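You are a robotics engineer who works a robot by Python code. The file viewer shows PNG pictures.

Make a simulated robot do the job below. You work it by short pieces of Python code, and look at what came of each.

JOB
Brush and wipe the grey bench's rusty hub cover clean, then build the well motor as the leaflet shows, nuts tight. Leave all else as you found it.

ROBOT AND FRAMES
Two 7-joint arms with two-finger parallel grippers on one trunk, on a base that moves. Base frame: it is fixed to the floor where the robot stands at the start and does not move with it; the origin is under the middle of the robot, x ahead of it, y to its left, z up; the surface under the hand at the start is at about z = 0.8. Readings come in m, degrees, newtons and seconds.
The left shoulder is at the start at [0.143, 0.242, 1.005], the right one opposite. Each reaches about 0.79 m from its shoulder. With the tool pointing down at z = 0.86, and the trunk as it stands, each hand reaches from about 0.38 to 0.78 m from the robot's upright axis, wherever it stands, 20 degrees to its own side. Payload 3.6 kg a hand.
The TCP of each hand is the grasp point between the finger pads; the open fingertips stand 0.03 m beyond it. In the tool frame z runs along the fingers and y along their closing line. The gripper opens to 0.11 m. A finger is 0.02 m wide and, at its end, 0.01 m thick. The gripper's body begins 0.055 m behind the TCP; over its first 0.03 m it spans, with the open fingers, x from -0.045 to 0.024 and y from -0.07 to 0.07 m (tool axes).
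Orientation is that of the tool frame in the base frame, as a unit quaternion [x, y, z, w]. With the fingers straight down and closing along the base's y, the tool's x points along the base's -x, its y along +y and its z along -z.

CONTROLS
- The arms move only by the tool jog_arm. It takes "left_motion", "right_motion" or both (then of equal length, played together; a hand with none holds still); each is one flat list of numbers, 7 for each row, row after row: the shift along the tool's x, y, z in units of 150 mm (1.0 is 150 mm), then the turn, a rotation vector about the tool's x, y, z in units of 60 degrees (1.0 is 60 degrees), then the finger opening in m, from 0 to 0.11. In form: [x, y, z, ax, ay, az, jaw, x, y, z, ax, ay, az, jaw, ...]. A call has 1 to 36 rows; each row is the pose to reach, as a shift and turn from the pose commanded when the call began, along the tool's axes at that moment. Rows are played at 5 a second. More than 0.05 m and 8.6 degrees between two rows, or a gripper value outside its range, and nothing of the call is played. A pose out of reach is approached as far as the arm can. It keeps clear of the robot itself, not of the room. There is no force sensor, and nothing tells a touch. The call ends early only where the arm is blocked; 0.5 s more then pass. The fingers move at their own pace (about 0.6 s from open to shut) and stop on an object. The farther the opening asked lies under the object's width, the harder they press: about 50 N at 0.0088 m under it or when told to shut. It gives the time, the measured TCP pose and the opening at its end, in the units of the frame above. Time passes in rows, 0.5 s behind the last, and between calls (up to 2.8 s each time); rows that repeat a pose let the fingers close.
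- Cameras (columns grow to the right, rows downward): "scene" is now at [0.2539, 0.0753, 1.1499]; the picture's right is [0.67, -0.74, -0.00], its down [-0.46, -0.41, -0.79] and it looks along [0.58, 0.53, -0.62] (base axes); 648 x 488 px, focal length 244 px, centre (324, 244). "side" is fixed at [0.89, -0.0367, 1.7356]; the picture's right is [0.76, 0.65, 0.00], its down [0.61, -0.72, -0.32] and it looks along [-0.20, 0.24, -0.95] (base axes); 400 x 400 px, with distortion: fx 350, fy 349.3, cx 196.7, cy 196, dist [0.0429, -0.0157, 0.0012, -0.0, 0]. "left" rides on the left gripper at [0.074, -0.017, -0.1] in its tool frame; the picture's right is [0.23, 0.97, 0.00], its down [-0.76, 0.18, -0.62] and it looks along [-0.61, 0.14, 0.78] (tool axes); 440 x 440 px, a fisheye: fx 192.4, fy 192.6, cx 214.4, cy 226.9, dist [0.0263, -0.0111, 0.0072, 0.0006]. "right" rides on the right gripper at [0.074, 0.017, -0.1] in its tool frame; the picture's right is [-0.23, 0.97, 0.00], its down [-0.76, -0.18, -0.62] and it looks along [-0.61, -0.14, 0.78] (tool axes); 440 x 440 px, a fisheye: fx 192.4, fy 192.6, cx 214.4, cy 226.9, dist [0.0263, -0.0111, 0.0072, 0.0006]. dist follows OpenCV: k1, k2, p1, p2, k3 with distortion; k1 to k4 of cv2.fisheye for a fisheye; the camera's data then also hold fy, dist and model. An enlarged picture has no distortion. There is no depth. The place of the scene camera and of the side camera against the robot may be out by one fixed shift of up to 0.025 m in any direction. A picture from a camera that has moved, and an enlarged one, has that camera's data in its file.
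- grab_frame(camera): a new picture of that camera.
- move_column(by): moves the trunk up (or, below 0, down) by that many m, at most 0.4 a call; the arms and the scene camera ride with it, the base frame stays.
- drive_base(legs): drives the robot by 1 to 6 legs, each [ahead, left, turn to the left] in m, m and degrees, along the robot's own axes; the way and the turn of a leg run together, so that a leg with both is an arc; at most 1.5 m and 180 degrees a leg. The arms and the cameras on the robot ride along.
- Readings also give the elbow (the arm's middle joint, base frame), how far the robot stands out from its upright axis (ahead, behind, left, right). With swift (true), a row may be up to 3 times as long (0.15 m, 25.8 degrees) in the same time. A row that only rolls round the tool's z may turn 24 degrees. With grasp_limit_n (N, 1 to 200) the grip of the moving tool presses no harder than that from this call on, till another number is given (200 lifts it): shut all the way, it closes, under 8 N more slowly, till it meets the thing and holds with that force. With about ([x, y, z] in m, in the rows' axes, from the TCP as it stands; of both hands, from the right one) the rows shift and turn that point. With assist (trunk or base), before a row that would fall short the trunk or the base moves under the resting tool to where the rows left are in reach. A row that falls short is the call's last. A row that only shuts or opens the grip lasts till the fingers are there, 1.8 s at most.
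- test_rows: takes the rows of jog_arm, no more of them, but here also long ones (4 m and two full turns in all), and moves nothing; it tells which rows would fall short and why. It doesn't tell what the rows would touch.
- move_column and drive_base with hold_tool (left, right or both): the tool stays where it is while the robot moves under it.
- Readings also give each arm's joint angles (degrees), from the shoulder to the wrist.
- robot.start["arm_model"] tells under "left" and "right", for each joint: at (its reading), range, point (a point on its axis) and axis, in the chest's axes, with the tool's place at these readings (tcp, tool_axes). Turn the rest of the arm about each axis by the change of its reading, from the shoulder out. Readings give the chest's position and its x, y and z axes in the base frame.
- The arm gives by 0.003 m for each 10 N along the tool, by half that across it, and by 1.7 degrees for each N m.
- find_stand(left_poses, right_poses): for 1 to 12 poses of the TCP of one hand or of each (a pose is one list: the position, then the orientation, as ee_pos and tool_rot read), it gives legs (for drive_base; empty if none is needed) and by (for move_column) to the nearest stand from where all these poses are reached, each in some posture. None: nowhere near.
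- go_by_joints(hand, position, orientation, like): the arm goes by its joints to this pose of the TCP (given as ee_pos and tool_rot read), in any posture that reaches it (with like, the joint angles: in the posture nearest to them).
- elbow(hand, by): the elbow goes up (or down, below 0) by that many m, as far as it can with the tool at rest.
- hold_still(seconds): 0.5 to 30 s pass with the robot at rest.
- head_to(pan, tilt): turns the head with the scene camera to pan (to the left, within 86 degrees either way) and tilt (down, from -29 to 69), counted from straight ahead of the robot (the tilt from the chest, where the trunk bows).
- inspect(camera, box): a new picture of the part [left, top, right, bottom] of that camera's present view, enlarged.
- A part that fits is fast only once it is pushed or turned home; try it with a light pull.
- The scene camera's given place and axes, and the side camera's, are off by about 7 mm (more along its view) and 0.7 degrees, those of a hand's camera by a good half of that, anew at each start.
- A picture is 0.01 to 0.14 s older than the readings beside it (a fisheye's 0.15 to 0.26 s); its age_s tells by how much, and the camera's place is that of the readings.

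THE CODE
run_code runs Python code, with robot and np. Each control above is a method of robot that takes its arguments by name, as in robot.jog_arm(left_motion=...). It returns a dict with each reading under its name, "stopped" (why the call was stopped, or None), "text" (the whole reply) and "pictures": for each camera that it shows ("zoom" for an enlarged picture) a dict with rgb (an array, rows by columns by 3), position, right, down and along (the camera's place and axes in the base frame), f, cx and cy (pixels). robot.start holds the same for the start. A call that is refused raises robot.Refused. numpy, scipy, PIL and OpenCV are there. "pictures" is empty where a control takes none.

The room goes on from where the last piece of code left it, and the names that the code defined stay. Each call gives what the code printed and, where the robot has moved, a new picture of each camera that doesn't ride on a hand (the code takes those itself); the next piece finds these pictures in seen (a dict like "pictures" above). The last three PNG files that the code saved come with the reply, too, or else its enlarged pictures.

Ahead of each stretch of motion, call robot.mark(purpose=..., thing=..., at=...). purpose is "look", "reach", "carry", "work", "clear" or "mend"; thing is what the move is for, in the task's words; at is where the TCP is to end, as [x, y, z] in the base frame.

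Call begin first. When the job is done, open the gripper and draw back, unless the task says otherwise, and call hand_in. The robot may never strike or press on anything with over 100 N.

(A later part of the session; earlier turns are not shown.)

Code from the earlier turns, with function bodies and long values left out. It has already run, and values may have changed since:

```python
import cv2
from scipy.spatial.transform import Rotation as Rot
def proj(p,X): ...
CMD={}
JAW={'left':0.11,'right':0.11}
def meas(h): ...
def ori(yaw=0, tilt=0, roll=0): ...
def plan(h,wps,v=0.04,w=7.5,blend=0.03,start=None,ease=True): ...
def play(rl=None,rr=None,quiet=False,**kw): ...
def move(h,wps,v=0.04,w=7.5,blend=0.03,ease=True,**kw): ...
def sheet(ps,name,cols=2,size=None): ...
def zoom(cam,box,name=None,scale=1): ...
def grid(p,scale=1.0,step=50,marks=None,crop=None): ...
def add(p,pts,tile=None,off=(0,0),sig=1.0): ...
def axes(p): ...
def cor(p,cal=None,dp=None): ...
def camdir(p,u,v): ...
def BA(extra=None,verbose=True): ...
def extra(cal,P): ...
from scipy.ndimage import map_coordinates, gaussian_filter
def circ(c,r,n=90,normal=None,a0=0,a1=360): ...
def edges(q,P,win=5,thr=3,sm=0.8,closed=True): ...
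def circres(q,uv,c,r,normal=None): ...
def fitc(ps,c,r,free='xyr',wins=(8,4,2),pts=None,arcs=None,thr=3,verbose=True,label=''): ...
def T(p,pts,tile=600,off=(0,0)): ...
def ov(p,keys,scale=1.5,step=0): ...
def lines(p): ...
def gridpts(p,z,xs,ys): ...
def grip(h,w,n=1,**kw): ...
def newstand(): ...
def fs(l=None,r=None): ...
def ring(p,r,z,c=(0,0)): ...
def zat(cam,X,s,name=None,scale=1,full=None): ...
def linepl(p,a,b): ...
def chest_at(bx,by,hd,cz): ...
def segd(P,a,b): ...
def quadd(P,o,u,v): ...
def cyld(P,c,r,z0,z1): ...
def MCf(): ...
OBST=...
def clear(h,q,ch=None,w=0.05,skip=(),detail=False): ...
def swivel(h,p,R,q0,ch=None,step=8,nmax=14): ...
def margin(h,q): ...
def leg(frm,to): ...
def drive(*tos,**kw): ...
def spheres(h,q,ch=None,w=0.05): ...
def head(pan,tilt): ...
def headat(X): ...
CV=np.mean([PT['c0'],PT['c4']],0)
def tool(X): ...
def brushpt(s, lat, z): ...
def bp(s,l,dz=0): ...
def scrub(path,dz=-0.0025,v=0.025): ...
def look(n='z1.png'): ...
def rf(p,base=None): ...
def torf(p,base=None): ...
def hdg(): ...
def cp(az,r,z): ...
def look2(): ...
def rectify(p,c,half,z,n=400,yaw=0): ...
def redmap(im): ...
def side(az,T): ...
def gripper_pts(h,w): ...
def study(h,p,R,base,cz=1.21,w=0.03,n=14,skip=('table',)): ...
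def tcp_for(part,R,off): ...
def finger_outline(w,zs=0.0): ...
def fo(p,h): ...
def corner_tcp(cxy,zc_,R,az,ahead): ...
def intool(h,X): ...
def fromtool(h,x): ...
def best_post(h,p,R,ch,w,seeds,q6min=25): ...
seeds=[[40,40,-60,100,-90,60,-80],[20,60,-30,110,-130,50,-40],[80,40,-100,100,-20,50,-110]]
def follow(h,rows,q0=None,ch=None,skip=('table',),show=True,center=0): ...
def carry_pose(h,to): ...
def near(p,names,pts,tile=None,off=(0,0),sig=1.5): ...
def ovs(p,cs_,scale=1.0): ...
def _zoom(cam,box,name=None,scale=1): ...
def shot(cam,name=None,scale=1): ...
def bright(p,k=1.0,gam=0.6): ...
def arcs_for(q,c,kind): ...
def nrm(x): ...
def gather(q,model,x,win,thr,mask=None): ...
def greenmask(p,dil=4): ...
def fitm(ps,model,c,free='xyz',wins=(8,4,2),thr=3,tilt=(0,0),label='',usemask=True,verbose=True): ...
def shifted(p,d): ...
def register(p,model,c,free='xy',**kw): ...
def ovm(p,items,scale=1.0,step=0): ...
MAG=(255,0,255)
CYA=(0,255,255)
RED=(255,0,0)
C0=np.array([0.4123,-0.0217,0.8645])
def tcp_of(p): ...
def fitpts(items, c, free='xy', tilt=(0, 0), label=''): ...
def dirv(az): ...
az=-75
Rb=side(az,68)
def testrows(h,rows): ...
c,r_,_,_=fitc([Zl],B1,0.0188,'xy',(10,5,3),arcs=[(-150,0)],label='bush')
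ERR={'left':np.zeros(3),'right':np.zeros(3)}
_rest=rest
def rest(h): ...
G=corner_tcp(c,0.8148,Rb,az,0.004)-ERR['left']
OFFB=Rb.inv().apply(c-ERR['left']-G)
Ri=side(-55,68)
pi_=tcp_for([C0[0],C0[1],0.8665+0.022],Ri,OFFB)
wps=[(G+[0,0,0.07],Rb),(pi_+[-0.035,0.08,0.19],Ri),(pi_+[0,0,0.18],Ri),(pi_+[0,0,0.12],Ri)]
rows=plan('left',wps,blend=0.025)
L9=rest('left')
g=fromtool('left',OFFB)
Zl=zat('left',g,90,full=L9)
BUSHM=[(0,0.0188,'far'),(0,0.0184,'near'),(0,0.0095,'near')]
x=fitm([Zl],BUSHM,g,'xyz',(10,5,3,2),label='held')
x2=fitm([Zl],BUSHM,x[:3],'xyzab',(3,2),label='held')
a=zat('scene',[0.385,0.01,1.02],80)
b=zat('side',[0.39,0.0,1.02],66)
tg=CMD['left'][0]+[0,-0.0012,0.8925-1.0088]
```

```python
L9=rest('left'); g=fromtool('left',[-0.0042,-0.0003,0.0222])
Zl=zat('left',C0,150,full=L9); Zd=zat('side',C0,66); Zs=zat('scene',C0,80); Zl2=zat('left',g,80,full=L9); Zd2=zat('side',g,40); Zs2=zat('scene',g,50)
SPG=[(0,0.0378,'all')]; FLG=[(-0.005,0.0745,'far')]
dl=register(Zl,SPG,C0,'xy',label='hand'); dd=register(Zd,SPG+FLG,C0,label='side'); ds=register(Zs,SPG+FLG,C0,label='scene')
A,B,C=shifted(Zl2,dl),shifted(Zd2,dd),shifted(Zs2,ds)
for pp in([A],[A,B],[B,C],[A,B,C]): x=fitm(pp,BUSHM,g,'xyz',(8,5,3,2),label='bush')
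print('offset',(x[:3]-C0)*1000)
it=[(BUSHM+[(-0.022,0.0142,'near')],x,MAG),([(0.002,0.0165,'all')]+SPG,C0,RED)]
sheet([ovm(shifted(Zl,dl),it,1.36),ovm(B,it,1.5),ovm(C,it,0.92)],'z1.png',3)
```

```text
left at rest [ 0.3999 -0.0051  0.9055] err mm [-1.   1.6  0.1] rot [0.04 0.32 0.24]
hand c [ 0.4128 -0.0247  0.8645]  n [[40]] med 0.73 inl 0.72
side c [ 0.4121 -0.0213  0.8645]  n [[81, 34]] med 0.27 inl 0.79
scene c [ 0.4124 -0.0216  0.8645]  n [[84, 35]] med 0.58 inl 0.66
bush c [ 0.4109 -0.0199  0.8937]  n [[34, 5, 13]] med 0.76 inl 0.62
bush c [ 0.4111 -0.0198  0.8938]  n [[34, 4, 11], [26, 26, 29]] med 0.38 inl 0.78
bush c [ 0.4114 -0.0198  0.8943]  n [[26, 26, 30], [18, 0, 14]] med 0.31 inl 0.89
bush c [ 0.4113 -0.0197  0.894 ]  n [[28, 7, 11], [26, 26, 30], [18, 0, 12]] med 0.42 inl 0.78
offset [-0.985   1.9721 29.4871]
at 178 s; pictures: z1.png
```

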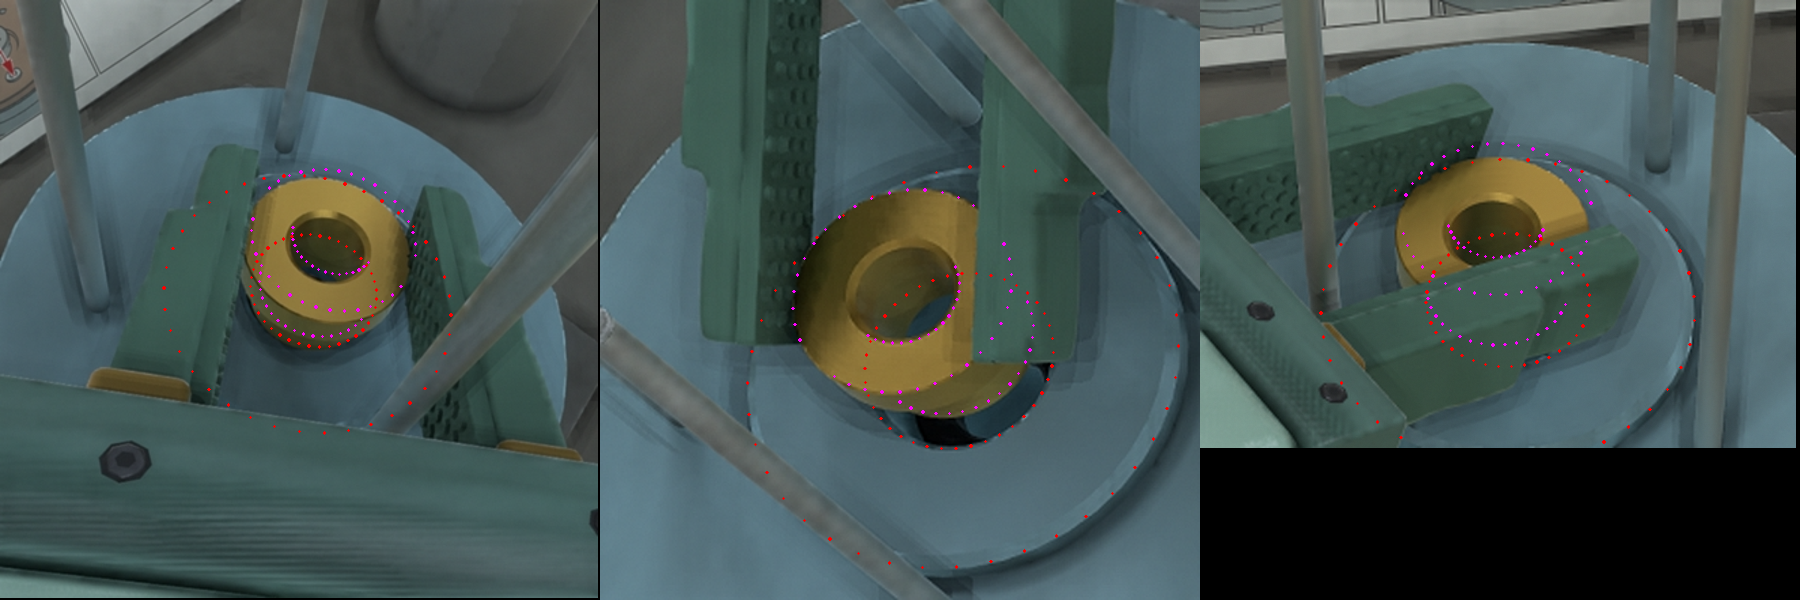

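```python
dl=register(Zl,FLG,C0,'xy',wins=(10,5,3,2),label='hand flange'); Al=shifted(Zl,dl)
its=[(B,0,0.0095,T(Zd2,[(845,295),(915,240),(959,288),(890,345)],600,(600,0))),(C,0,0.0095,T(Zs2,[(1442,232),(1495,199),(1544,232)],596,(1200,0))),(C,0,0.0188,T(Zs2,[(1500,158),(1396,232),(1587,222)],596,(1200,0))),(Al,0,0.0095,T(Zl,[(286,238),(371,252),(328,211),(330,282)],598))]
x=fitpts(its[:3],g,'xyz',label='side+head'); x=fitpts(its,g,'xyz',label='all'); A=shifted(Zl2,dl)
for pp in([A,B],[B,C],[A,B,C]): x1=fitm(pp,BUSHM,x[:3],'xyz',(3,2),label='bush')
x=x1; print('offset',(x[:3]-C0)*1000)
it=[(BUSHM+[(-0.022,0.0142,'near')],x,MAG),([(0.002,0.0165,'all')]+SPG+FLG,C0,RED)]
sheet([ovm(Al,it,1.36),ovm(B,it,1.5),ovm(C,it,0.92)],'z1.png',3)
```

```text
hand flange c [ 0.4152 -0.0247  0.8645]  n [[44]] med 0.28 inl 0.86
side+head [ 0.4095 -0.0191  0.8909] [0. 0.] res [-3.   1.8  0.9 -3.4 -3.6  2.7 -2.  -2.2 -1.8  1.4]
all [ 0.4094 -0.0191  0.8909] [0. 0.] res [-2.8  2.   0.7 -3.6 -3.6  2.2 -2.  -2.6 -1.8  1.3 -0.3 -1.7  0.9 -0.9]
bush c [ 0.4093 -0.0195  0.8904]  n [[44, 5, 31], [25, 25, 31]] med 0.49 inl 0.79
bush c [ 0.4096 -0.0197  0.8911]  n [[26, 25, 29], [33, 3, 13]] med 0.46 inl 0.78
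bush c [ 0.4094 -0.0194  0.8905]  n [[45, 1, 35], [25, 24, 32], [27, 8, 10]] med 0.70 inl 0.68
offset [-2.9114  2.309  26.0031]
at 178 s; pictures: z1.png
```

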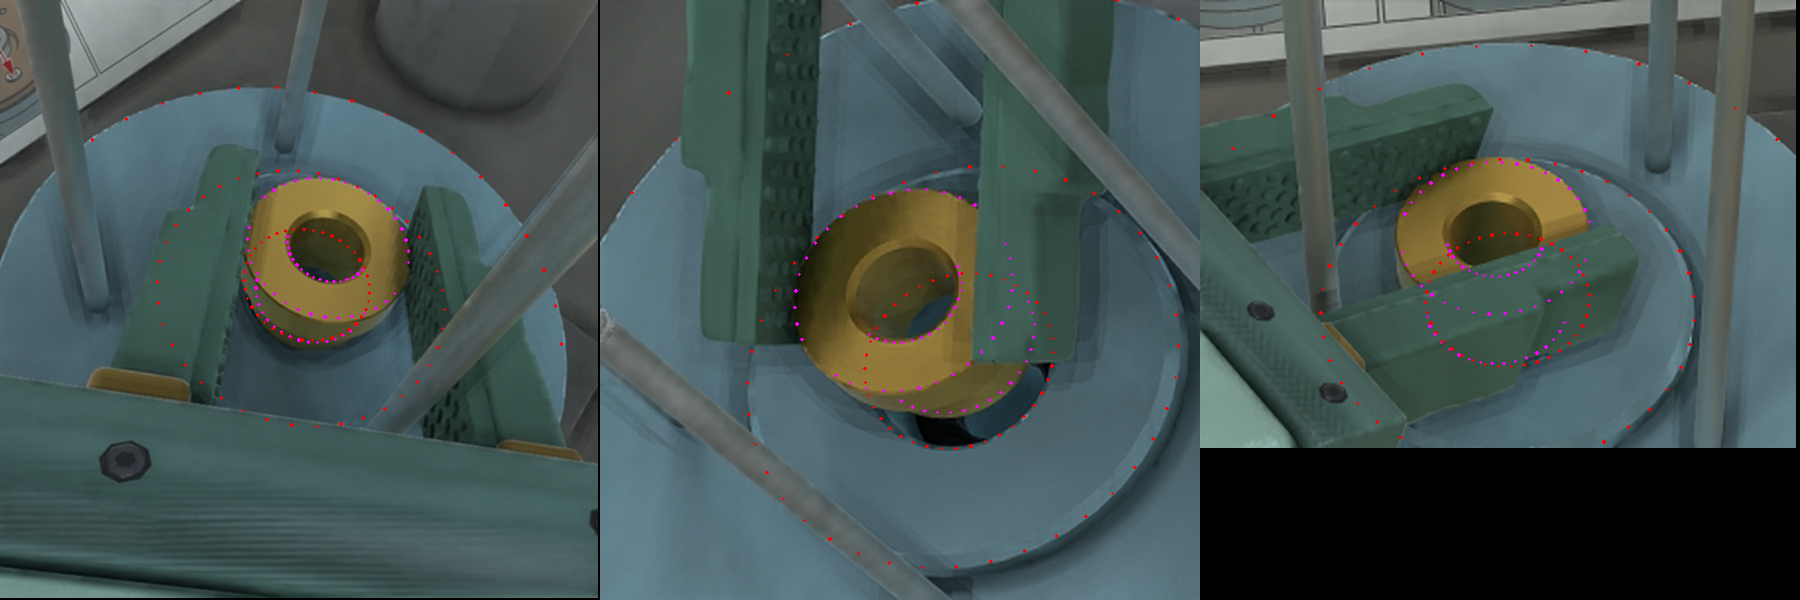

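```python
p0=CMD['left'][0]+[0.0028,-0.0022,0]
play(rl=[(p0+[0,0,z],Ri,0.0) for z in(0,0,-0.002,-0.005,-0.008)]); newstand()
```

```text
left t=178.9 pos [ 0.4029 -0.0072  0.8953] err mm [-0.8  1.7 -2. ] rot err [0.06 0.19 0.12] w 0.0356 q [33.1, 22.0, -48.9, 97.0, -143.1, 35.6, -22.0]
at 179 s; pictures: scene, side
```

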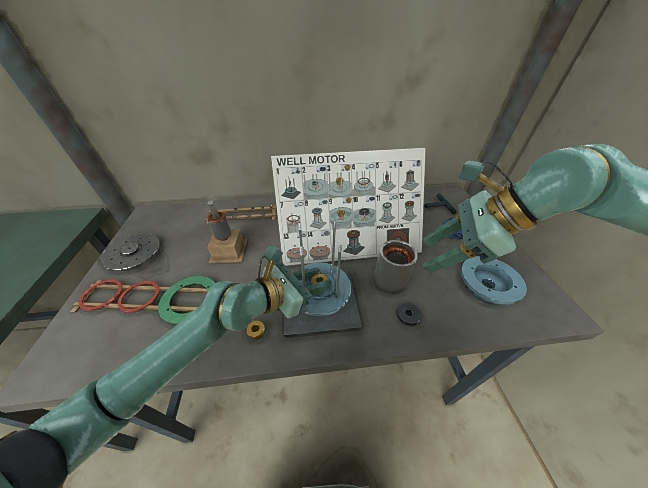

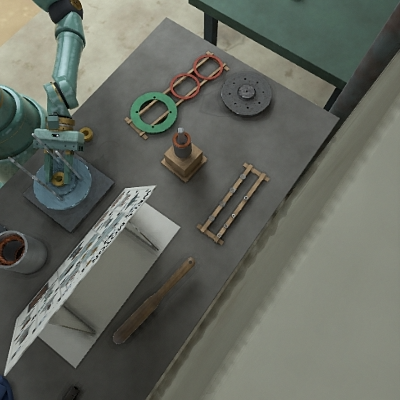

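```python
L9=rest('left'); g=x[:3]+[0.0028,-0.0022,-0.008]
Zd2=zat('side',g,40); Zs2=zat('scene',g,50); B,C=shifted(Zd2,dd),shifted(Zs2,ds)
x=fitm([B,C],BUSHM,g,'xyz',(6,3,2),label='bush'); print('offset',(x[:3]-C0)*1000)
it=[(BUSHM,x,MAG)]
sheet([ovm(B,it,1.3),ovm(C,it,1.07)],'z1.png',2)
```

```text
left at rest [ 0.4028 -0.0065  0.8964] err mm [-0.9  2.4 -0.9] rot [0.09 0.29 0.26]
bush c [ 0.4124 -0.0211  0.8832]  n [[13, 22, 38], [29, 10, 18]] med 0.61 inl 0.72
offset [ 0.1471  0.6031 18.6586]
at 179 s; pictures: z1.png
```

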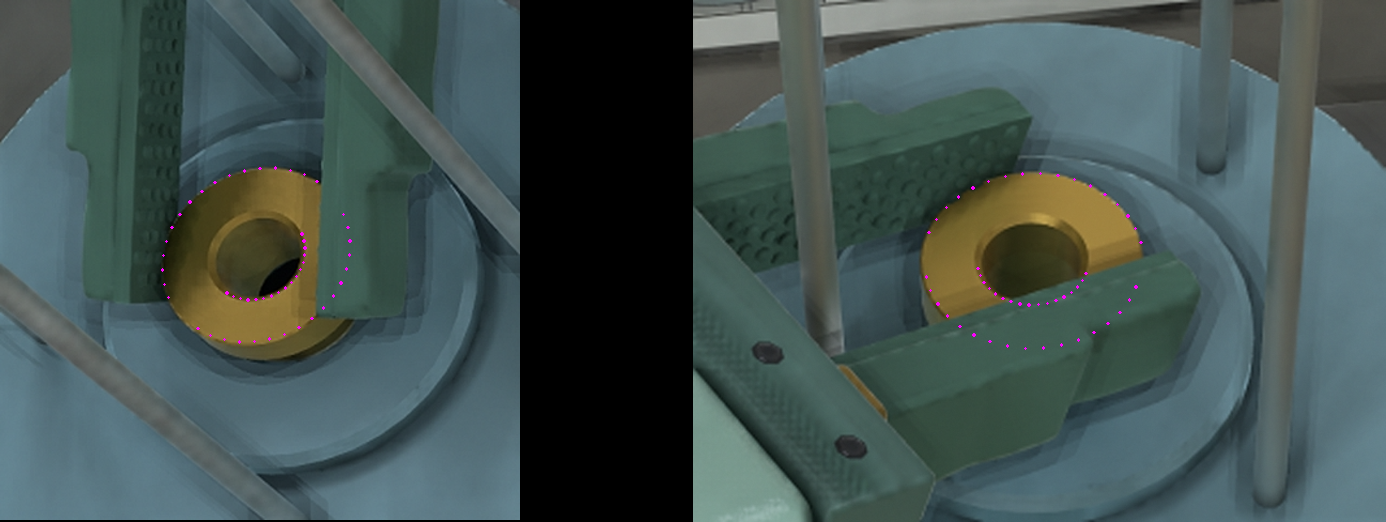

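```python
robot.mark(purpose='work',thing='bush',at=list(CMD['left'][0]-[0,0,0.009]))
p0=CMD['left'][0]+[0,-0.0003,0]
play(rl=[(p0+[0,0,z],Ri,0.0) for z in(-0.003,-0.006,-0.009,-0.0115)]); newstand()
```

```text
left t=179.9 pos [ 0.4019 -0.0087  0.8892] err mm [-1.8  0.5  3.4] rot err [-0.24 -0.11  0.29] w 0.0356 q [32.8, 21.8, -49.3, 95.5, -141.5, 33.4, -23.2]
at 180 s; pictures: scene, side
```

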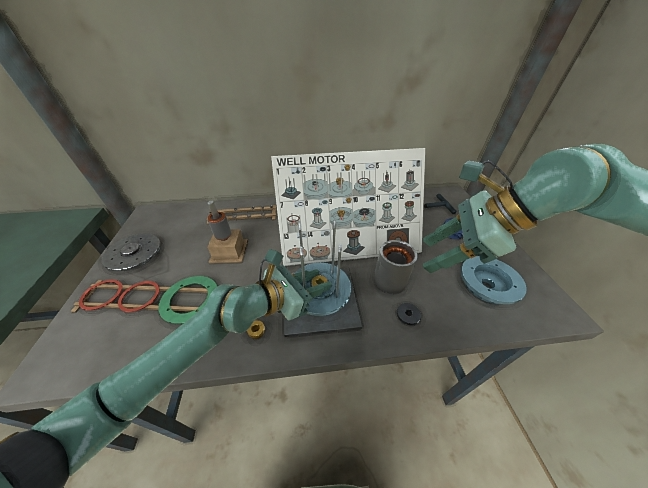

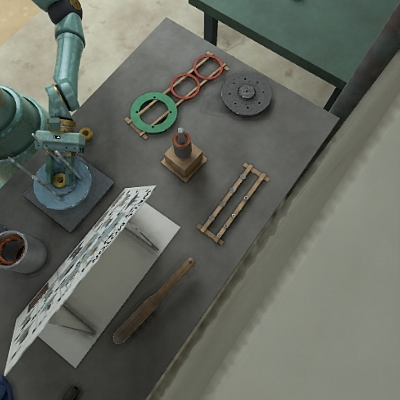

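```python
L9=rest('left'); g=np.r_[C0[:2],0.875]
Zd2=zat('side',g,40); Zs2=zat('scene',g,50); B,C=shifted(Zd2,dd),shifted(Zs2,ds)
x=fitm([B,C],BUSHM,g,'xyz',(6,3,2),label='bush'); print('offset',(x[:3]-C0)*1000)
it=[(BUSHM,x,MAG)]
Zl2=zat('left',g,80,full=L9)
sheet([ovm(B,it,1.3),ovm(C,it,0.9),grid(Zl2,1.2,0)],'z1.png',3)
```

```text
left at rest [ 0.404  -0.0064  0.8885] err mm [0.2 2.8 2.6] rot [-0.21 -0.05  0.29]
bush c [ 0.413  -0.0214  0.8752]  n [[0, 24, 32], [29, 10, 21]] med 0.56 inl 0.74
offset [ 0.7301  0.2938 10.6576]
at 180 s; pictures: z1.png
```

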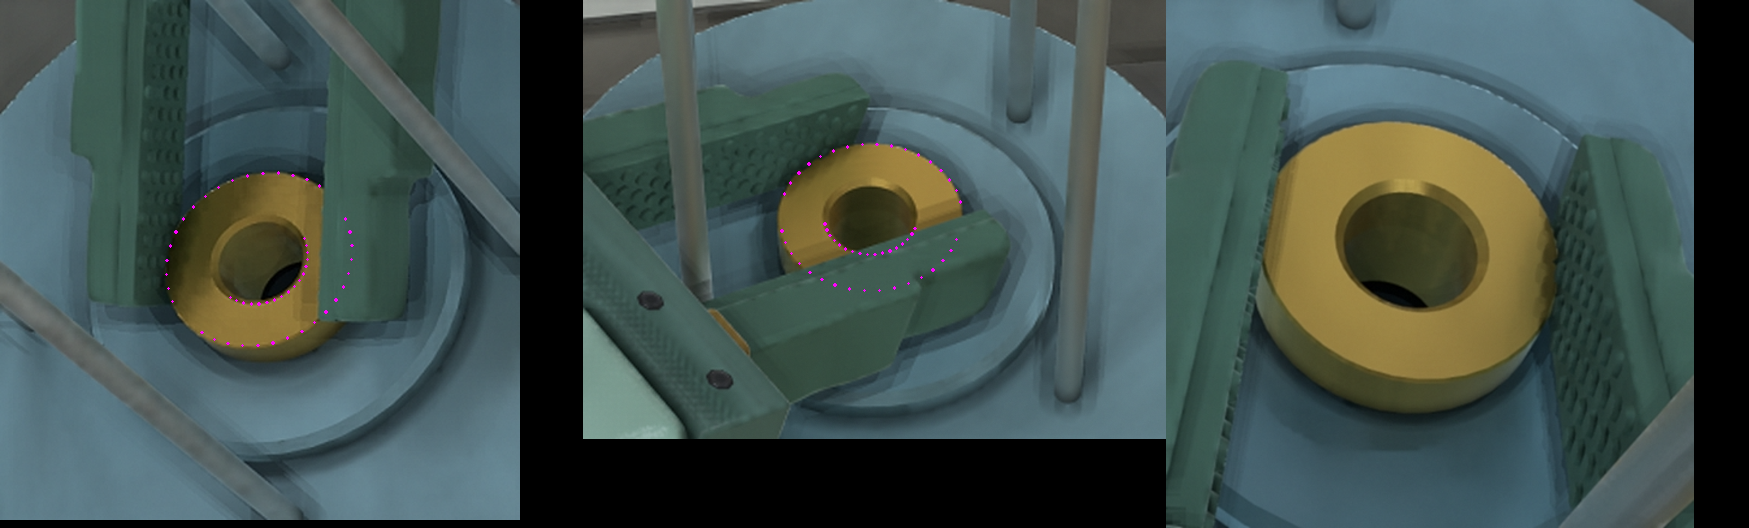

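```python
p0=CMD['left'][0]
play(rl=[(p0+[0,0,z],Ri,0.0) for z in(0.003,0.0062)]); newstand()
```

```text
left t=180.7 pos [ 0.4026 -0.008   0.8911] err mm [-1.1  1.2 -0.9] rot err [0.22 0.29 0.19] w 0.0356 q [32.9, 21.8, -49.1, 96.2, -142.8, 34.9, -22.5]
at 181 s; pictures: scene, side
```

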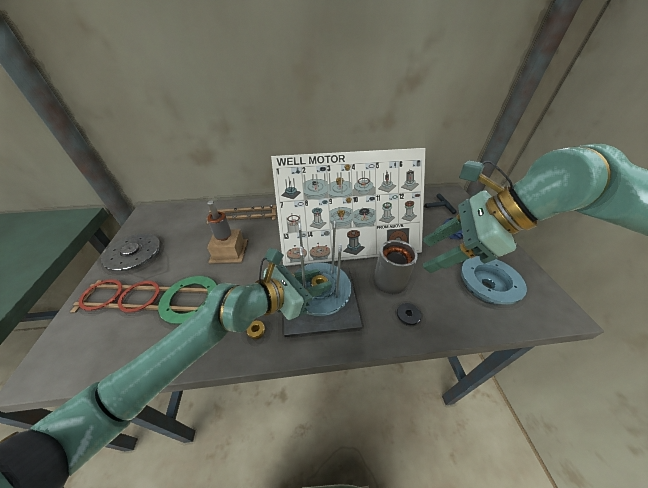

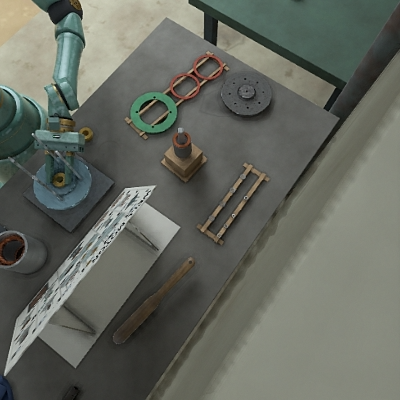

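```python
L9=rest('left')
Zd3=zat('side',g,40); Zs3=zat('scene',g,50); B,C=shifted(Zd3,dd),shifted(Zs3,ds)
x=fitm([B,C],BUSHM,g+[0,0,0.001],'xyz',(8,6,3,2),label='bush'); print('offset',(x[:3]-C0)*1000)
sheet([grid(Zs2,1,0),grid(Zs3,1,0)],'z1.png',2)
```

```text
left at rest [ 0.4038 -0.007   0.8917] err mm [ 0.   2.2 -0.3] rot [0.12 0.38 0.31]
bush c [ 0.4125 -0.0213  0.8768]  n [[0, 25, 39], [29, 10, 19]] med 0.72 inl 0.71
offset [ 0.1615  0.3773 12.3479]
at 181 s; pictures: z1.png
```

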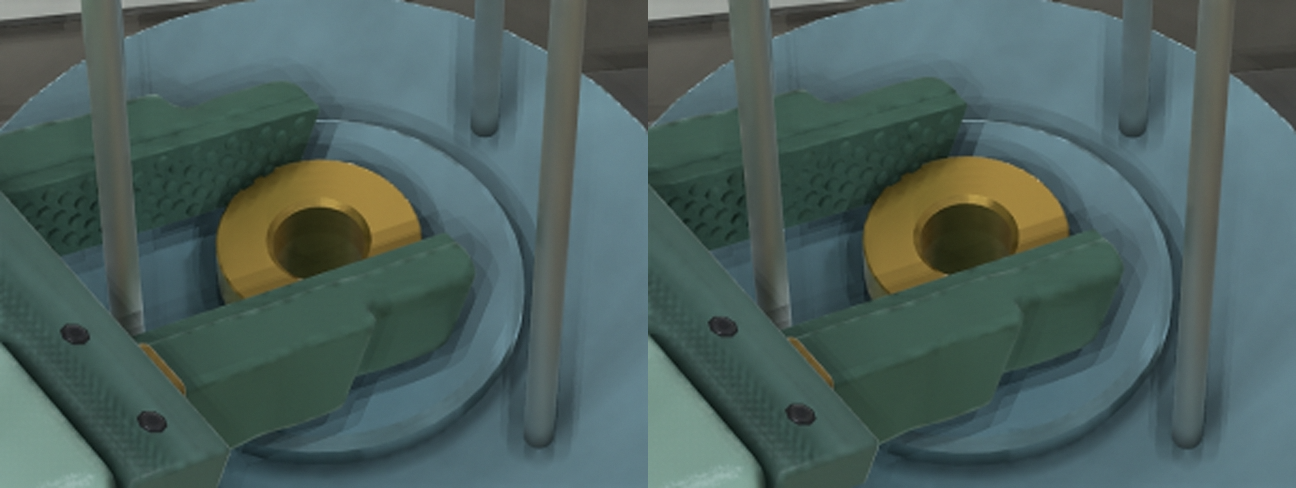

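```python
p0=CMD['left'][0]
play(rl=[(p0+[0,0,-0.0015],Ri,0.0),(p0+[0,0,-0.0015],Ri,0.044),(p0+[0,0,-0.0015],Ri,0.044),(p0+[0,0,0.0015],Ri,0.044)]); newstand()
```

```text
left t=181.9 pos [ 0.4024 -0.0078  0.8935] err mm [-1.3  1.4 -0. ] rot err [0.19 0.23 0.15] w 0.0437 q [33.0, 21.8, -48.9, 96.6, -143.1, 35.3, -22.3]
at 182 s; pictures: scene, side
```

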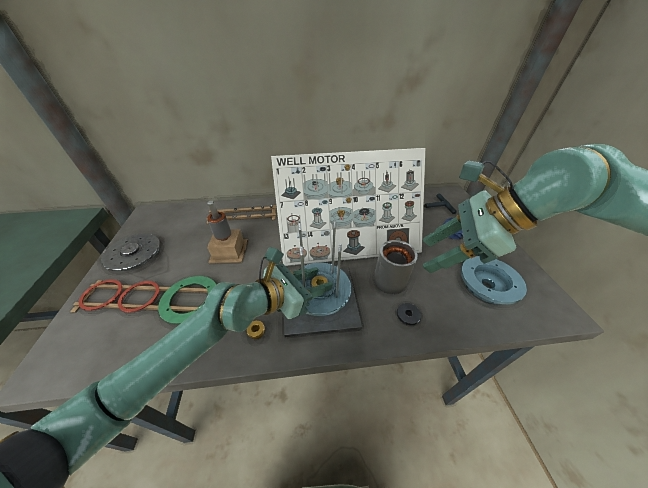

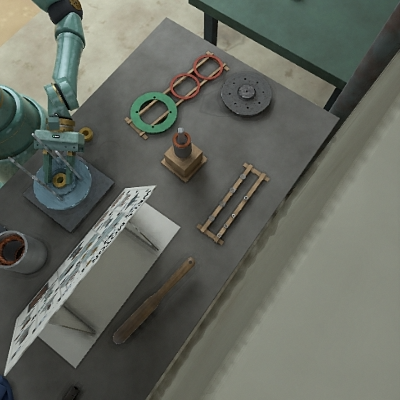

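```python
L9=rest('left')
Zd3=zat('side',g,40); Zs3=zat('scene',g,50); B,C=shifted(Zd3,dd),shifted(Zs3,ds)
x=fitm([B,C],BUSHM,g,'xyz',(8,6,3,2),label='bush'); print('offset',(x[:3]-C0)*1000)
Zl2=zat('left',g,74,full=L9); xl=fitm([Zl2],BUSHM,g,'xyz',(14,8,4,2),label='hand'); print(intool('left',xl[:3]))
sheet([grid(bright(Zl2,1,0.75),1.6,0,[(proj(cor(Zl2),circ(xl[:3]-[0,0,d_],0.019,14,None,60,190)),col) for d_,col in((0.008,MAG),(0.01,CYA))]),grid(bright(Zd3,1,0.75),1.76,0)],'z1.png',2)
```

```text
left at rest [ 0.4036 -0.0077  0.8945] err mm [-0.1  1.5  0.9] rot [0.15 0.25 0.33]
bush c [ 0.4127 -0.0212  0.8749]  n [[4, 25, 33], [47, 11, 25]] med 0.65 inl 0.68
offset [ 0.3937  0.4966 10.4362]
hand c [ 0.4141 -0.022   0.8807]  n [[45, 46, 45]] med 0.20 inl 1.00
[-0.006  -0.0002  0.0216]
at 182 s; pictures: z1.png
```

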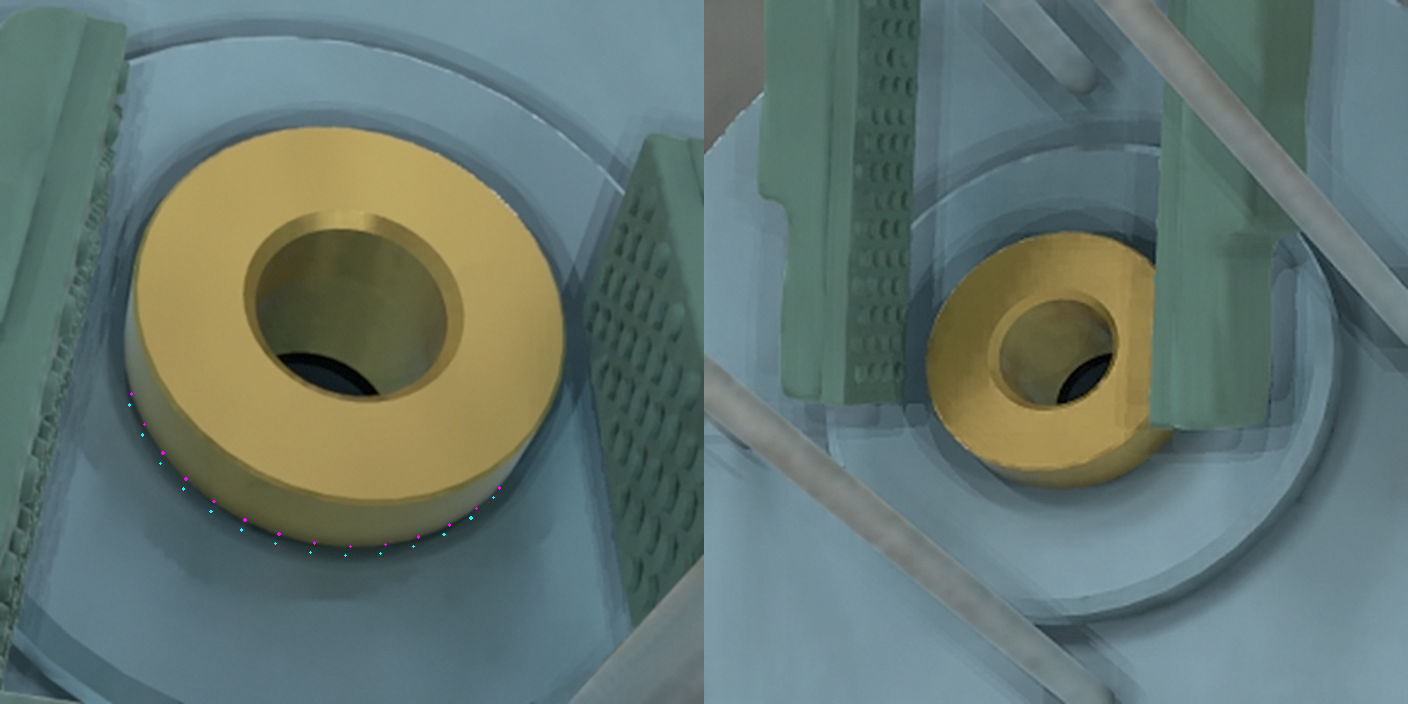

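```python
p0=CMD['left'][0]+[0,0,0.001]
play(rl=[(p0,Ri,0.044),(p0,Ri,0.0),(p0,Ri,0.0)]+[(p0+[0,0,z],Ri,0.0) for z in(-0.003,-0.006,-0.008)]); newstand()
```

```text
left t=183.5 pos [ 0.4033 -0.0093  0.892 ] err mm [-0.4 -0.1  5.5] rot err [-0.5  -0.34  0.06] w 0.0352 q [33.1, 21.9, -49.3, 95.6, -140.6, 33.2, -23.6]
at 184 s; pictures: scene, side
```

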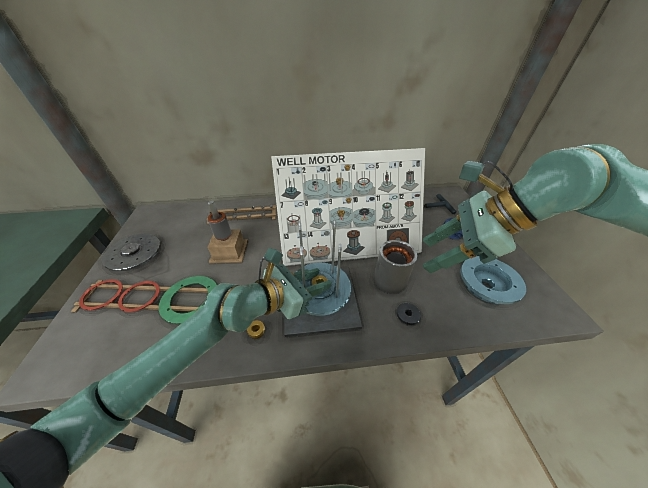

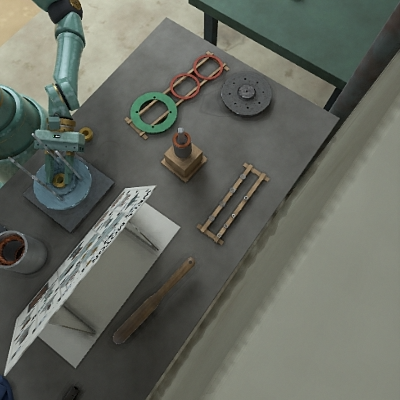

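```python
L9=rest('left')
Zd4=zat('side',g,40); Zs4=zat('scene',g,50); B,C=shifted(Zd4,dd),shifted(Zs4,ds)
x=fitm([B,C],BUSHM,g,'xyz',(8,6,3,2),label='bush'); print('offset',(x[:3]-C0)*1000)
Zl3=zat('left',g,74,full=L9); xl=fitm([Zl3],BUSHM,g+[0.001,0,0.003],'xyz',(14,8,4,2),label='hand'); print(intool('left',xl[:3]))
print(register(Zs4,SPG,C0,label='scene now'),register(Zs3,SPG,C0,label='scene before'))
sheet([grid(Zs3,1,0),grid(Zs4,1,0)],'z1.png',2)
```

```text
left at rest [ 0.4039 -0.0072  0.8928] err mm [0.2 1.9 6.3] rot [-0.63 -0.28  0.05]
bush c [ 0.4133 -0.0215  0.8749]  n [[3, 22, 26], [34, 7, 10]] med 0.50 inl 0.68
offset [ 1.0306  0.2175 10.4292]
hand c [ 0.4151 -0.0218  0.8775]  n [[39, 39, 48]] med 0.11 inl 0.99
[-0.0076 -0.0008  0.0227]
scene now c [ 0.4124 -0.0215  0.8645]  n [[70]] med 0.33 inl 0.86
scene before c [ 0.4124 -0.0215  0.8645]  n [[69]] med 0.33 inl 0.87
[-0.0001 -0.0002  0.    ] [-0.0001 -0.0002  0.    ]
at 184 s; pictures: z1.png
```

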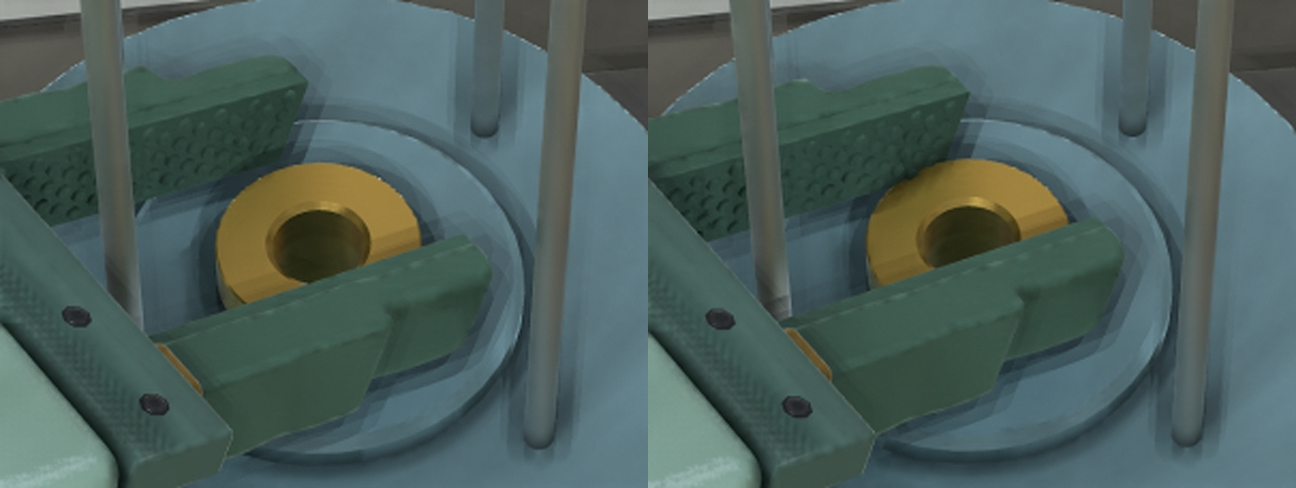

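```python
def profile(q,c,z,az,r0,r1,n=60):
    P=np.array([[c[0]+r*np.cos(a),c[1]+r*np.sin(a),z] for a in np.radians(az) for r in np.linspace(r0,r1,n)])
    uv=proj(q,P); im=np.asarray(q['rgb'],float).mean(2); return map_coordinates(im,[uv[:,1],uv[:,0]],order=1).reshape(len(az),n)
Zw=zat('side',C0,44); Zv=zat('scene',C0,60); B=shifted(Zw,dd); C=shifted(Zv,ds)
ims=[]
for q in(B,C):
    pr=profile(q,C0,0.8665,np.arange(0,360,0.5),0.033,0.041,160).T; pr=np.clip((pr-np.percentile(pr,2))/(np.percentile(pr,98)-np.percentile(pr,2))*255,0,255)
    im=np.repeat(pr[:,:,None],3,2); im[::20,::12]=(255,0,0); ims.append(cv2.resize(im.astype('uint8'),(1440,320)))
sheet(ims,'z1.png',1)
```

```text
at 184 s; pictures: z1.png
```

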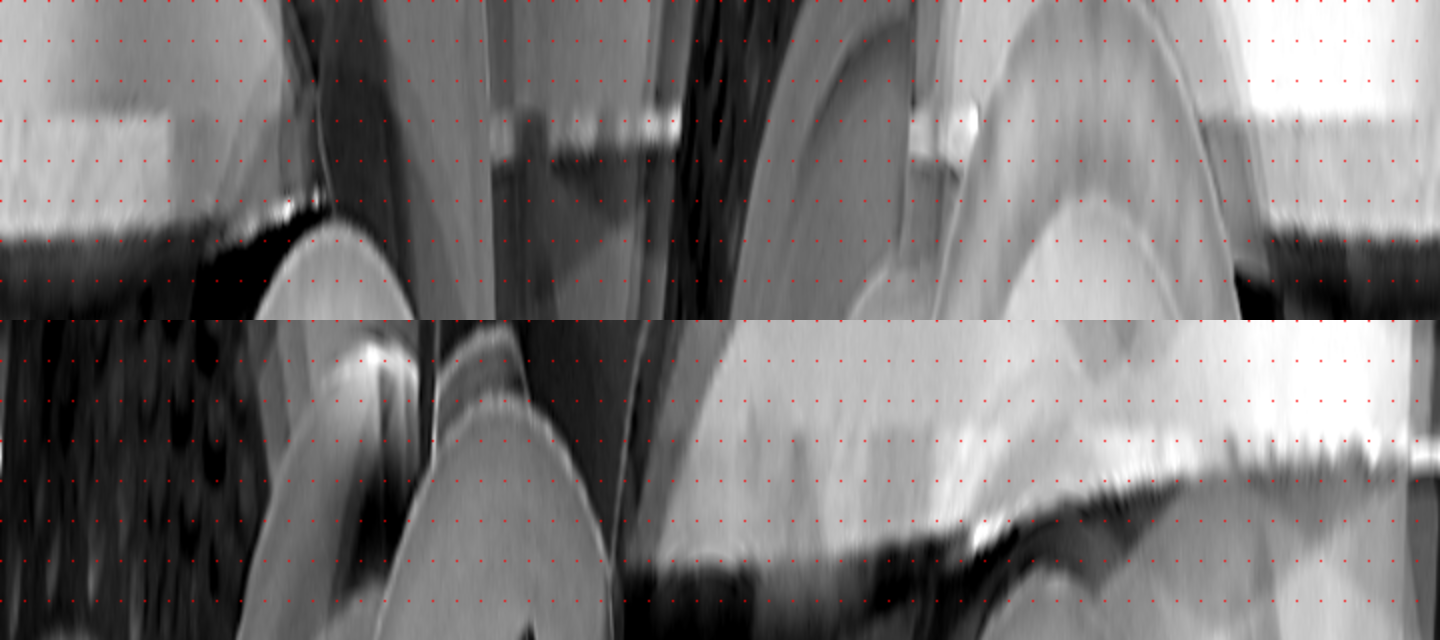

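```python
SPT=0.8665
RG2=np.array([0.4547,0.5388,0.8105]); RG1=np.array([0.4445,0.4393,0.8105])
Rr=side(-96,60); Gr=corner_tcp(RG2,0.804,Rr,-96,0.002); Rri=side(-87,60); Pri=corner_tcp(C0,0.862,Rri,-87,0.002)
OBST['cover']=lambda P:np.minimum(cyld(P,CV,0.075,0.8,0.816),cyld(P,CV,0.0235,0.8,0.825))
for base in((0.03,0.18,0),(0.05,0.2,-10),(0.05,0.2,0),(0.03,0.2,-15)):
    ch=chest_at(*base,1.21)
    print(base,'pick',best_post('left',Gr,Rr,ch,0.1,seeds),'in',best_post('left',Pri,Rri,ch,0.092,seeds),'top',best_post('left',Pri+[0,0,0.19],Rri,ch,0.092,seeds))
    sd=[[40,60,-50,90,-110,80,60],[100,40,-100,90,-110,100,-80],[10,120,10,100,-80,100,50]]
    print('   rotor',best_post('left',[0.602,0.249,0.99],ori(-87),ch,0.02,sd),best_post('left',[0.412,-0.02,1.07],ori(-87),ch,0.02,sd),'stator',best_post('right',[0.467,-0.22,0.918],ori(-87),ch,0.1,sd),best_post('right',[0.412,-0.02,1.165],ori(-87),ch,0.1,sd))
```

```text
(0.03, 0.18, 0) pick (20, array([  36.,   51.,  -38.,   54.,  -96.,  112., -152.])) in (32, array([  57.,    9.,  -85.,   91., -128.,   34.,  -22.])) top (34, array([  92.,   11.,  -91.,  107., -121.,   36.,   10.]))
   rotor (36, array([  97.,   13.,  -95.,   66., -121.,  103.,  114.])) None stator (40, array([  95.,   71., -105.,  104., -121.,   87.,  -85.])) (24, array([ 108.,   48.,  -73.,  120., -122.,  137.,  -69.]))
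(0.05, 0.2, -10) pick (27, array([   1.,   61.,  -11.,   73.,  -86.,  101., -145.])) in (16, array([  49.,   16.,  -78.,  101., -148.,   39.,   -8.])) top (24, array([  88.,   18.,  -88.,  117., -140.,   45.,   24.]))
   rotor (43, array([ 100.,   29.,  -99.,   86., -117.,   99.,  129.])) (8, array([ 108.,  -15.,  -92.,   73., -114.,  108.,  156.])) stator (43, array([  92.,   59., -101.,   97., -121.,   89.,  -90.])) (29, array([ 127.,   41.,  -96.,  115., -102.,  113.,  -66.]))
(0.05, 0.2, 0) pick (28, array([  30.,   55.,  -37.,   65.,  -90.,  104., -144.])) in (29, array([  59.,    6.,  -90.,   91., -135.,   32.,  -10.])) top (30, array([  86.,    7.,  -86.,  107., -130.,   44.,    9.]))
   rotor (35, array([  97.,   12.,  -94.,   70., -121.,  103.,  119.])) None stator (38, array([  79.,   76.,  -87.,  106., -126.,   92.,  -90.])) (20, array([ 128.,   55.,  -95.,  124., -105.,  119.,  -63.]))
(0.03, 0.2, -15) pick (24, array([  -6.,   56.,    5.,   70.,  -95.,  108., -148.])) in (17, array([  41.,   19.,  -67.,  102., -147.,   44.,  -18.])) top (24, array([  91.,   25.,  -91.,  119., -140.,   42.,   28.]))
   rotor (44, array([ 100.,   35.,  -99.,   86., -118.,   99.,  128.])) (15, array([ 107.,   -8.,  -91.,   76., -115.,  109.,  157.])) stator (44, array([  94.,   47., -103.,   86., -118.,   89.,  -94.])) (38, array([ 115.,   32.,  -84.,  106., -115.,  125.,  -75.]))
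at 184 s; pictures: none, as the robot has not moved
```

```python
AS2=(0.04,0.08,-5); ch=chest_at(*AS2,1.21)
Gr=corner_tcp(RG1,0.804,Rr,-96,0.002)
sd=[[40,60,-50,90,-110,80,60],[100,40,-100,90,-110,100,-80],[10,120,10,100,-80,100,50]]
print('pick',best_post('left',Gr,Rr,ch,0.1,seeds),'in',best_post('left',Pri,Rri,ch,0.092,seeds),'top',best_post('left',Pri+[0,0,0.19],Rri,ch,0.092,seeds))
for yaw in(-87,-177): print('   rotor',best_post('left',[0.602,0.249,0.99],ori(yaw),ch,0.02,sd),best_post('left',[0.412,-0.02,1.07],ori(yaw),ch,0.02,sd),'stator',best_post('right',[0.467,-0.22,0.918],ori(yaw),ch,0.1,sd),best_post('right',[0.412,-0.02,1.165],ori(yaw),ch,0.1,sd))
def before(p,R,to): # where the hand must be now, to be at (p,R) after the drive
    return rf(torf(p,to)),Rot.from_euler('z',hdg()-to[2],degrees=True)*R
p0=CMD['left'][0]+[0,0,0.008]
pl,Rl=before(Gr+[0,0.01,0.09],Rr,AS2); pr_,Rr_=before([0.44,-0.27,1.06],ori(-90),AS2); print(pl,pr_)
lw=[(p0+[0,0,0.014],Ri,0.046),(p0+[0,0,0.025]-0.09*dirv(-55),Ri,0.046),(pl,Rl,0.11)]
JAW['left']=0.044; st=(p0,Ri)
rl=[(p0-[0,0,0.002],Ri,0.0),(p0-[0,0,0.001],Ri,0.044),(p0,Ri,0.044)]+plan('left',lw,blend=0.012,v=0.035,start=st); JAW['left']=0
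rr=plan('right',[(pr_,Rr_,0.11)],v=0.02,w=4)
q=follow('left',rl[2:]); follow('right',rr)
q=follow('left',plan('left',[(Gr,Rr,0.11)],start=(Gr+[0,0.01,0.09],Rr)),q,ch)
q=follow('left',plan('left',[(Gr+[0,0,0.1],Rr,0.092),(Pri+[0,0.12,0.2],Rri),(Pri+[0,0,0.195],Rri)],start=(Gr,Rr)),q,ch)
q=follow('left',[(Pri+[0,0,z],Rri,0.092) for z in np.arange(0.19,-0.001,-0.01)],q,ch)
```

```text
pick (23, array([  21.,   62.,  -33.,   65.,  -83.,  103., -149.])) in (33, array([  48.,   32.,  -77.,  111., -129.,   36.,  -26.])) top (17, array([  75.,   34.,  -74.,  127., -125.,   51.,   -3.]))
   rotor (46, array([ 101.,   37., -101.,   85., -116.,   98.,  115.])) (23, array([  96.,    1.,  -79.,   97., -135.,  126.,  149.])) stator (36, array([  92.,   54., -102.,  108., -125.,   90.,  -69.])) (33, array([126.,  26., -94., 111., -97., 108., -48.]))
   rotor (44, array([ 103.,   37., -103.,   85., -114.,   96.,   26.])) (25, array([ 110.,    2.,  -93.,   97., -111.,  104.,   69.])) stator (36, array([  92.,   54., -101.,  108., -125.,   91.,   21.])) (33, array([126.,  26., -94., 111., -98., 108.,  42.]))
[0.2541 0.424  0.9175] [ 0.3132 -0.3116  1.06  ]
end q [  24.   76.  -39.   77.  -70.  100. -143.] min margin 21 max err 0.0000 {'studs': (0.006, 0.091), 'flange': (0.015, 0.109)}
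end q [ 102.   65.  -88.  114. -124.  116.  -84.] min margin 30 max err 0.0000 {}
end q [  26.   65.  -43.   65.  -75.   99. -150.] min margin 22 max err 0.0000 {'cover': (0.025, 0.093)}
end q [  62.   29.  -59.  128. -131.   66.  -14.] min margin 9 max err 0.0000 {'studs': (0.033, 0.159), 'cover': (0.044, 0.11)}
end q [  42.   30.  -69.  111. -130.   42.  -32.] min margin 17 max err 0.0000 {'studs': (0.007, 0.101), 'flange': (0.003, 0.114)}
at 184 s; pictures: none, as the robot has not moved
```

```python
robot.mark(purpose='clear',thing='bush',at=list(pl))
if testrows('left',rl) and testrows('right',rr):
    play(rl=rl,rr=rr)
    robot.mark(purpose='reach',thing='red ring',at=list(Gr))
    drive(AS2); headat([C0[0],C0[1]+0.04,0.93])
    move('left',[(Gr+[0,0.004,0.03],Rr,0.11)],v=0.025); newstand()
```

```text
left every row is in reach
right every row is in reach
left t=187.6 pos [0.2524 0.4247 0.9176] err mm [-1.7  0.7  0.1] rot err [-0.2   0.07  0.21] w 0.1101 q [20.4, 76.0, -34.4, 78.2, -69.9, 99.5, -142.7]
right t=187.6 pos [ 0.3144 -0.3102  1.06  ] err mm [ 1.2  1.4 -0. ] rot err [-0.16 -0.01 -0.16] w 0.1084 q [101.2, 65.2, -87.7, 115.0, -125.0, 116.4, -83.8]
legs [[ 0.153  0.085 -5.1  ]] -> [0.0399, 0.0842, -5.1] stopped None t 190.1
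left t=192.4 pos [0.4448 0.4604 0.8569] err mm [-1.7 -1.5 -0.6] rot err [-0.29 -0.    0.3 ] w 0.1101 q [22.3, 67.5, -37.9, 69.7, -75.1, 99.5, -147.2]
at 192 s; pictures: scene, side
```

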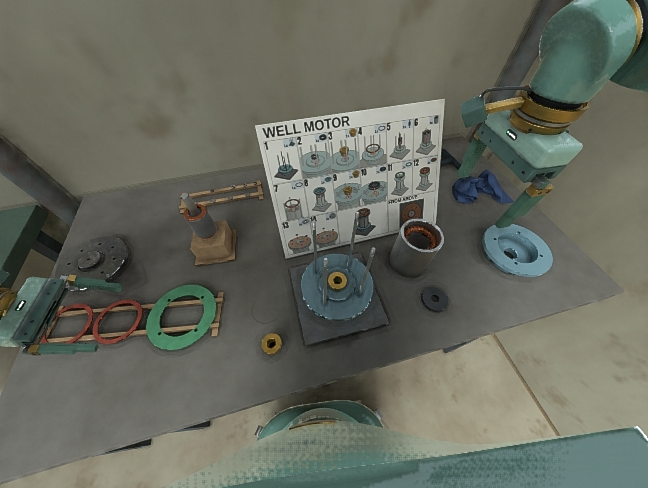

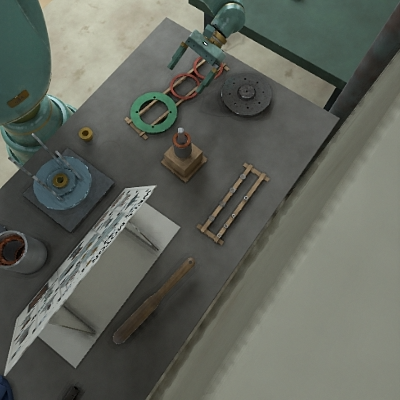

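```python
L9=rest('left'); Zl=zat('left',RG1,170,full=L9); Zd=zat('side',RG1,66)
RINGM=[(0,0.0458,'far'),(0,0.0387,'near'),(-0.003,0.0458,'near'),(-0.003,0.0387,'far')]
x=fitm([Zl],RINGM,RG1,'xy',(10,5,3,2),label='hand'); x3=fitm([Zl],RINGM,x[:3],'xyz',(3,2),label='hand'); xd=fitm([Zd],RINGM,RG1,'xy',(6,3,2),label='side')
sheet([ovm(Zl,[(RINGM,x,CYA)],1.8),ovm(Zd,[(RINGM,xd,CYA)],1.98)],'z1.png')
```

```text
left at rest [0.4461 0.4612 0.8567] err mm [-0.3 -0.7 -0.8] rot [-0.23  0.05  0.26]
hand c [0.4448 0.4374 0.8105]  n [[53, 53, 33, 49]] med 0.33 inl 0.82
hand c [0.4448 0.4372 0.8102]  n [[53, 53, 33, 48]] med 0.25 inl 0.80
side c [0.4436 0.4402 0.8105]  n [[53, 44, 35, 50]] med 0.16 inl 0.90
at 192 s; pictures: z1.png
```

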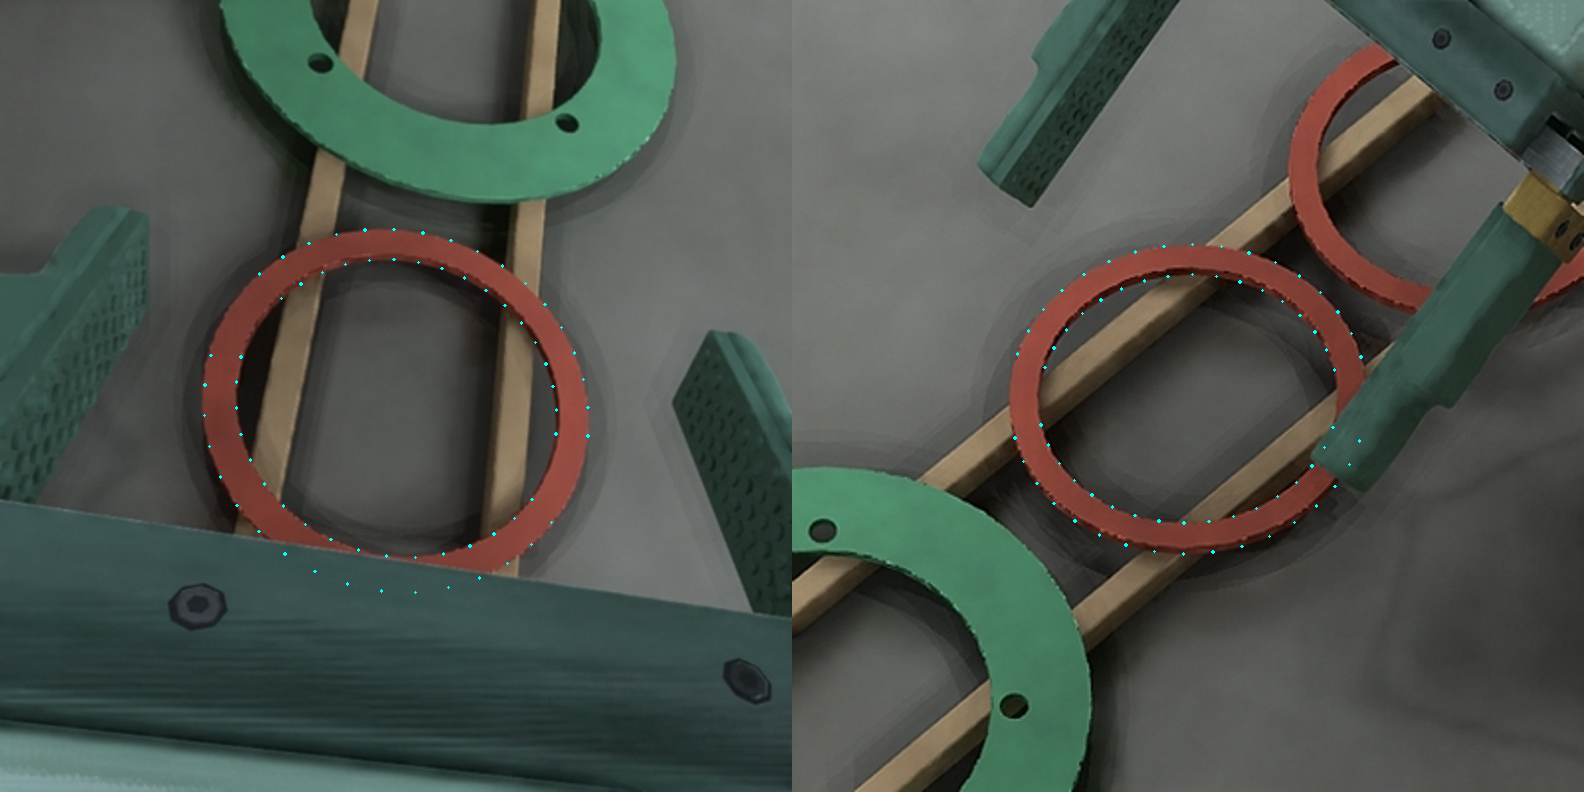

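```python
tp,tR=meas('left')
za=zat('side',fromtool('left',[0,0.06,0.02]),22); zb=zat('side',fromtool('left',[0,-0.06,0.02]),22); zs=zat('scene',fromtool('left',[0,0,0.02]),100)
sheet([grid(za,1.2,0,[fo(za,'left')]),grid(zb,1.2,0,[fo(zb,'left')]),grid(zs,1,0,[fo(zs,'left'),(proj(cor(zs),circ(xd[:3],0.0458,40)),CYA)])],'z1.png',3)
```

```text
at 192 s; pictures: z1.png
```

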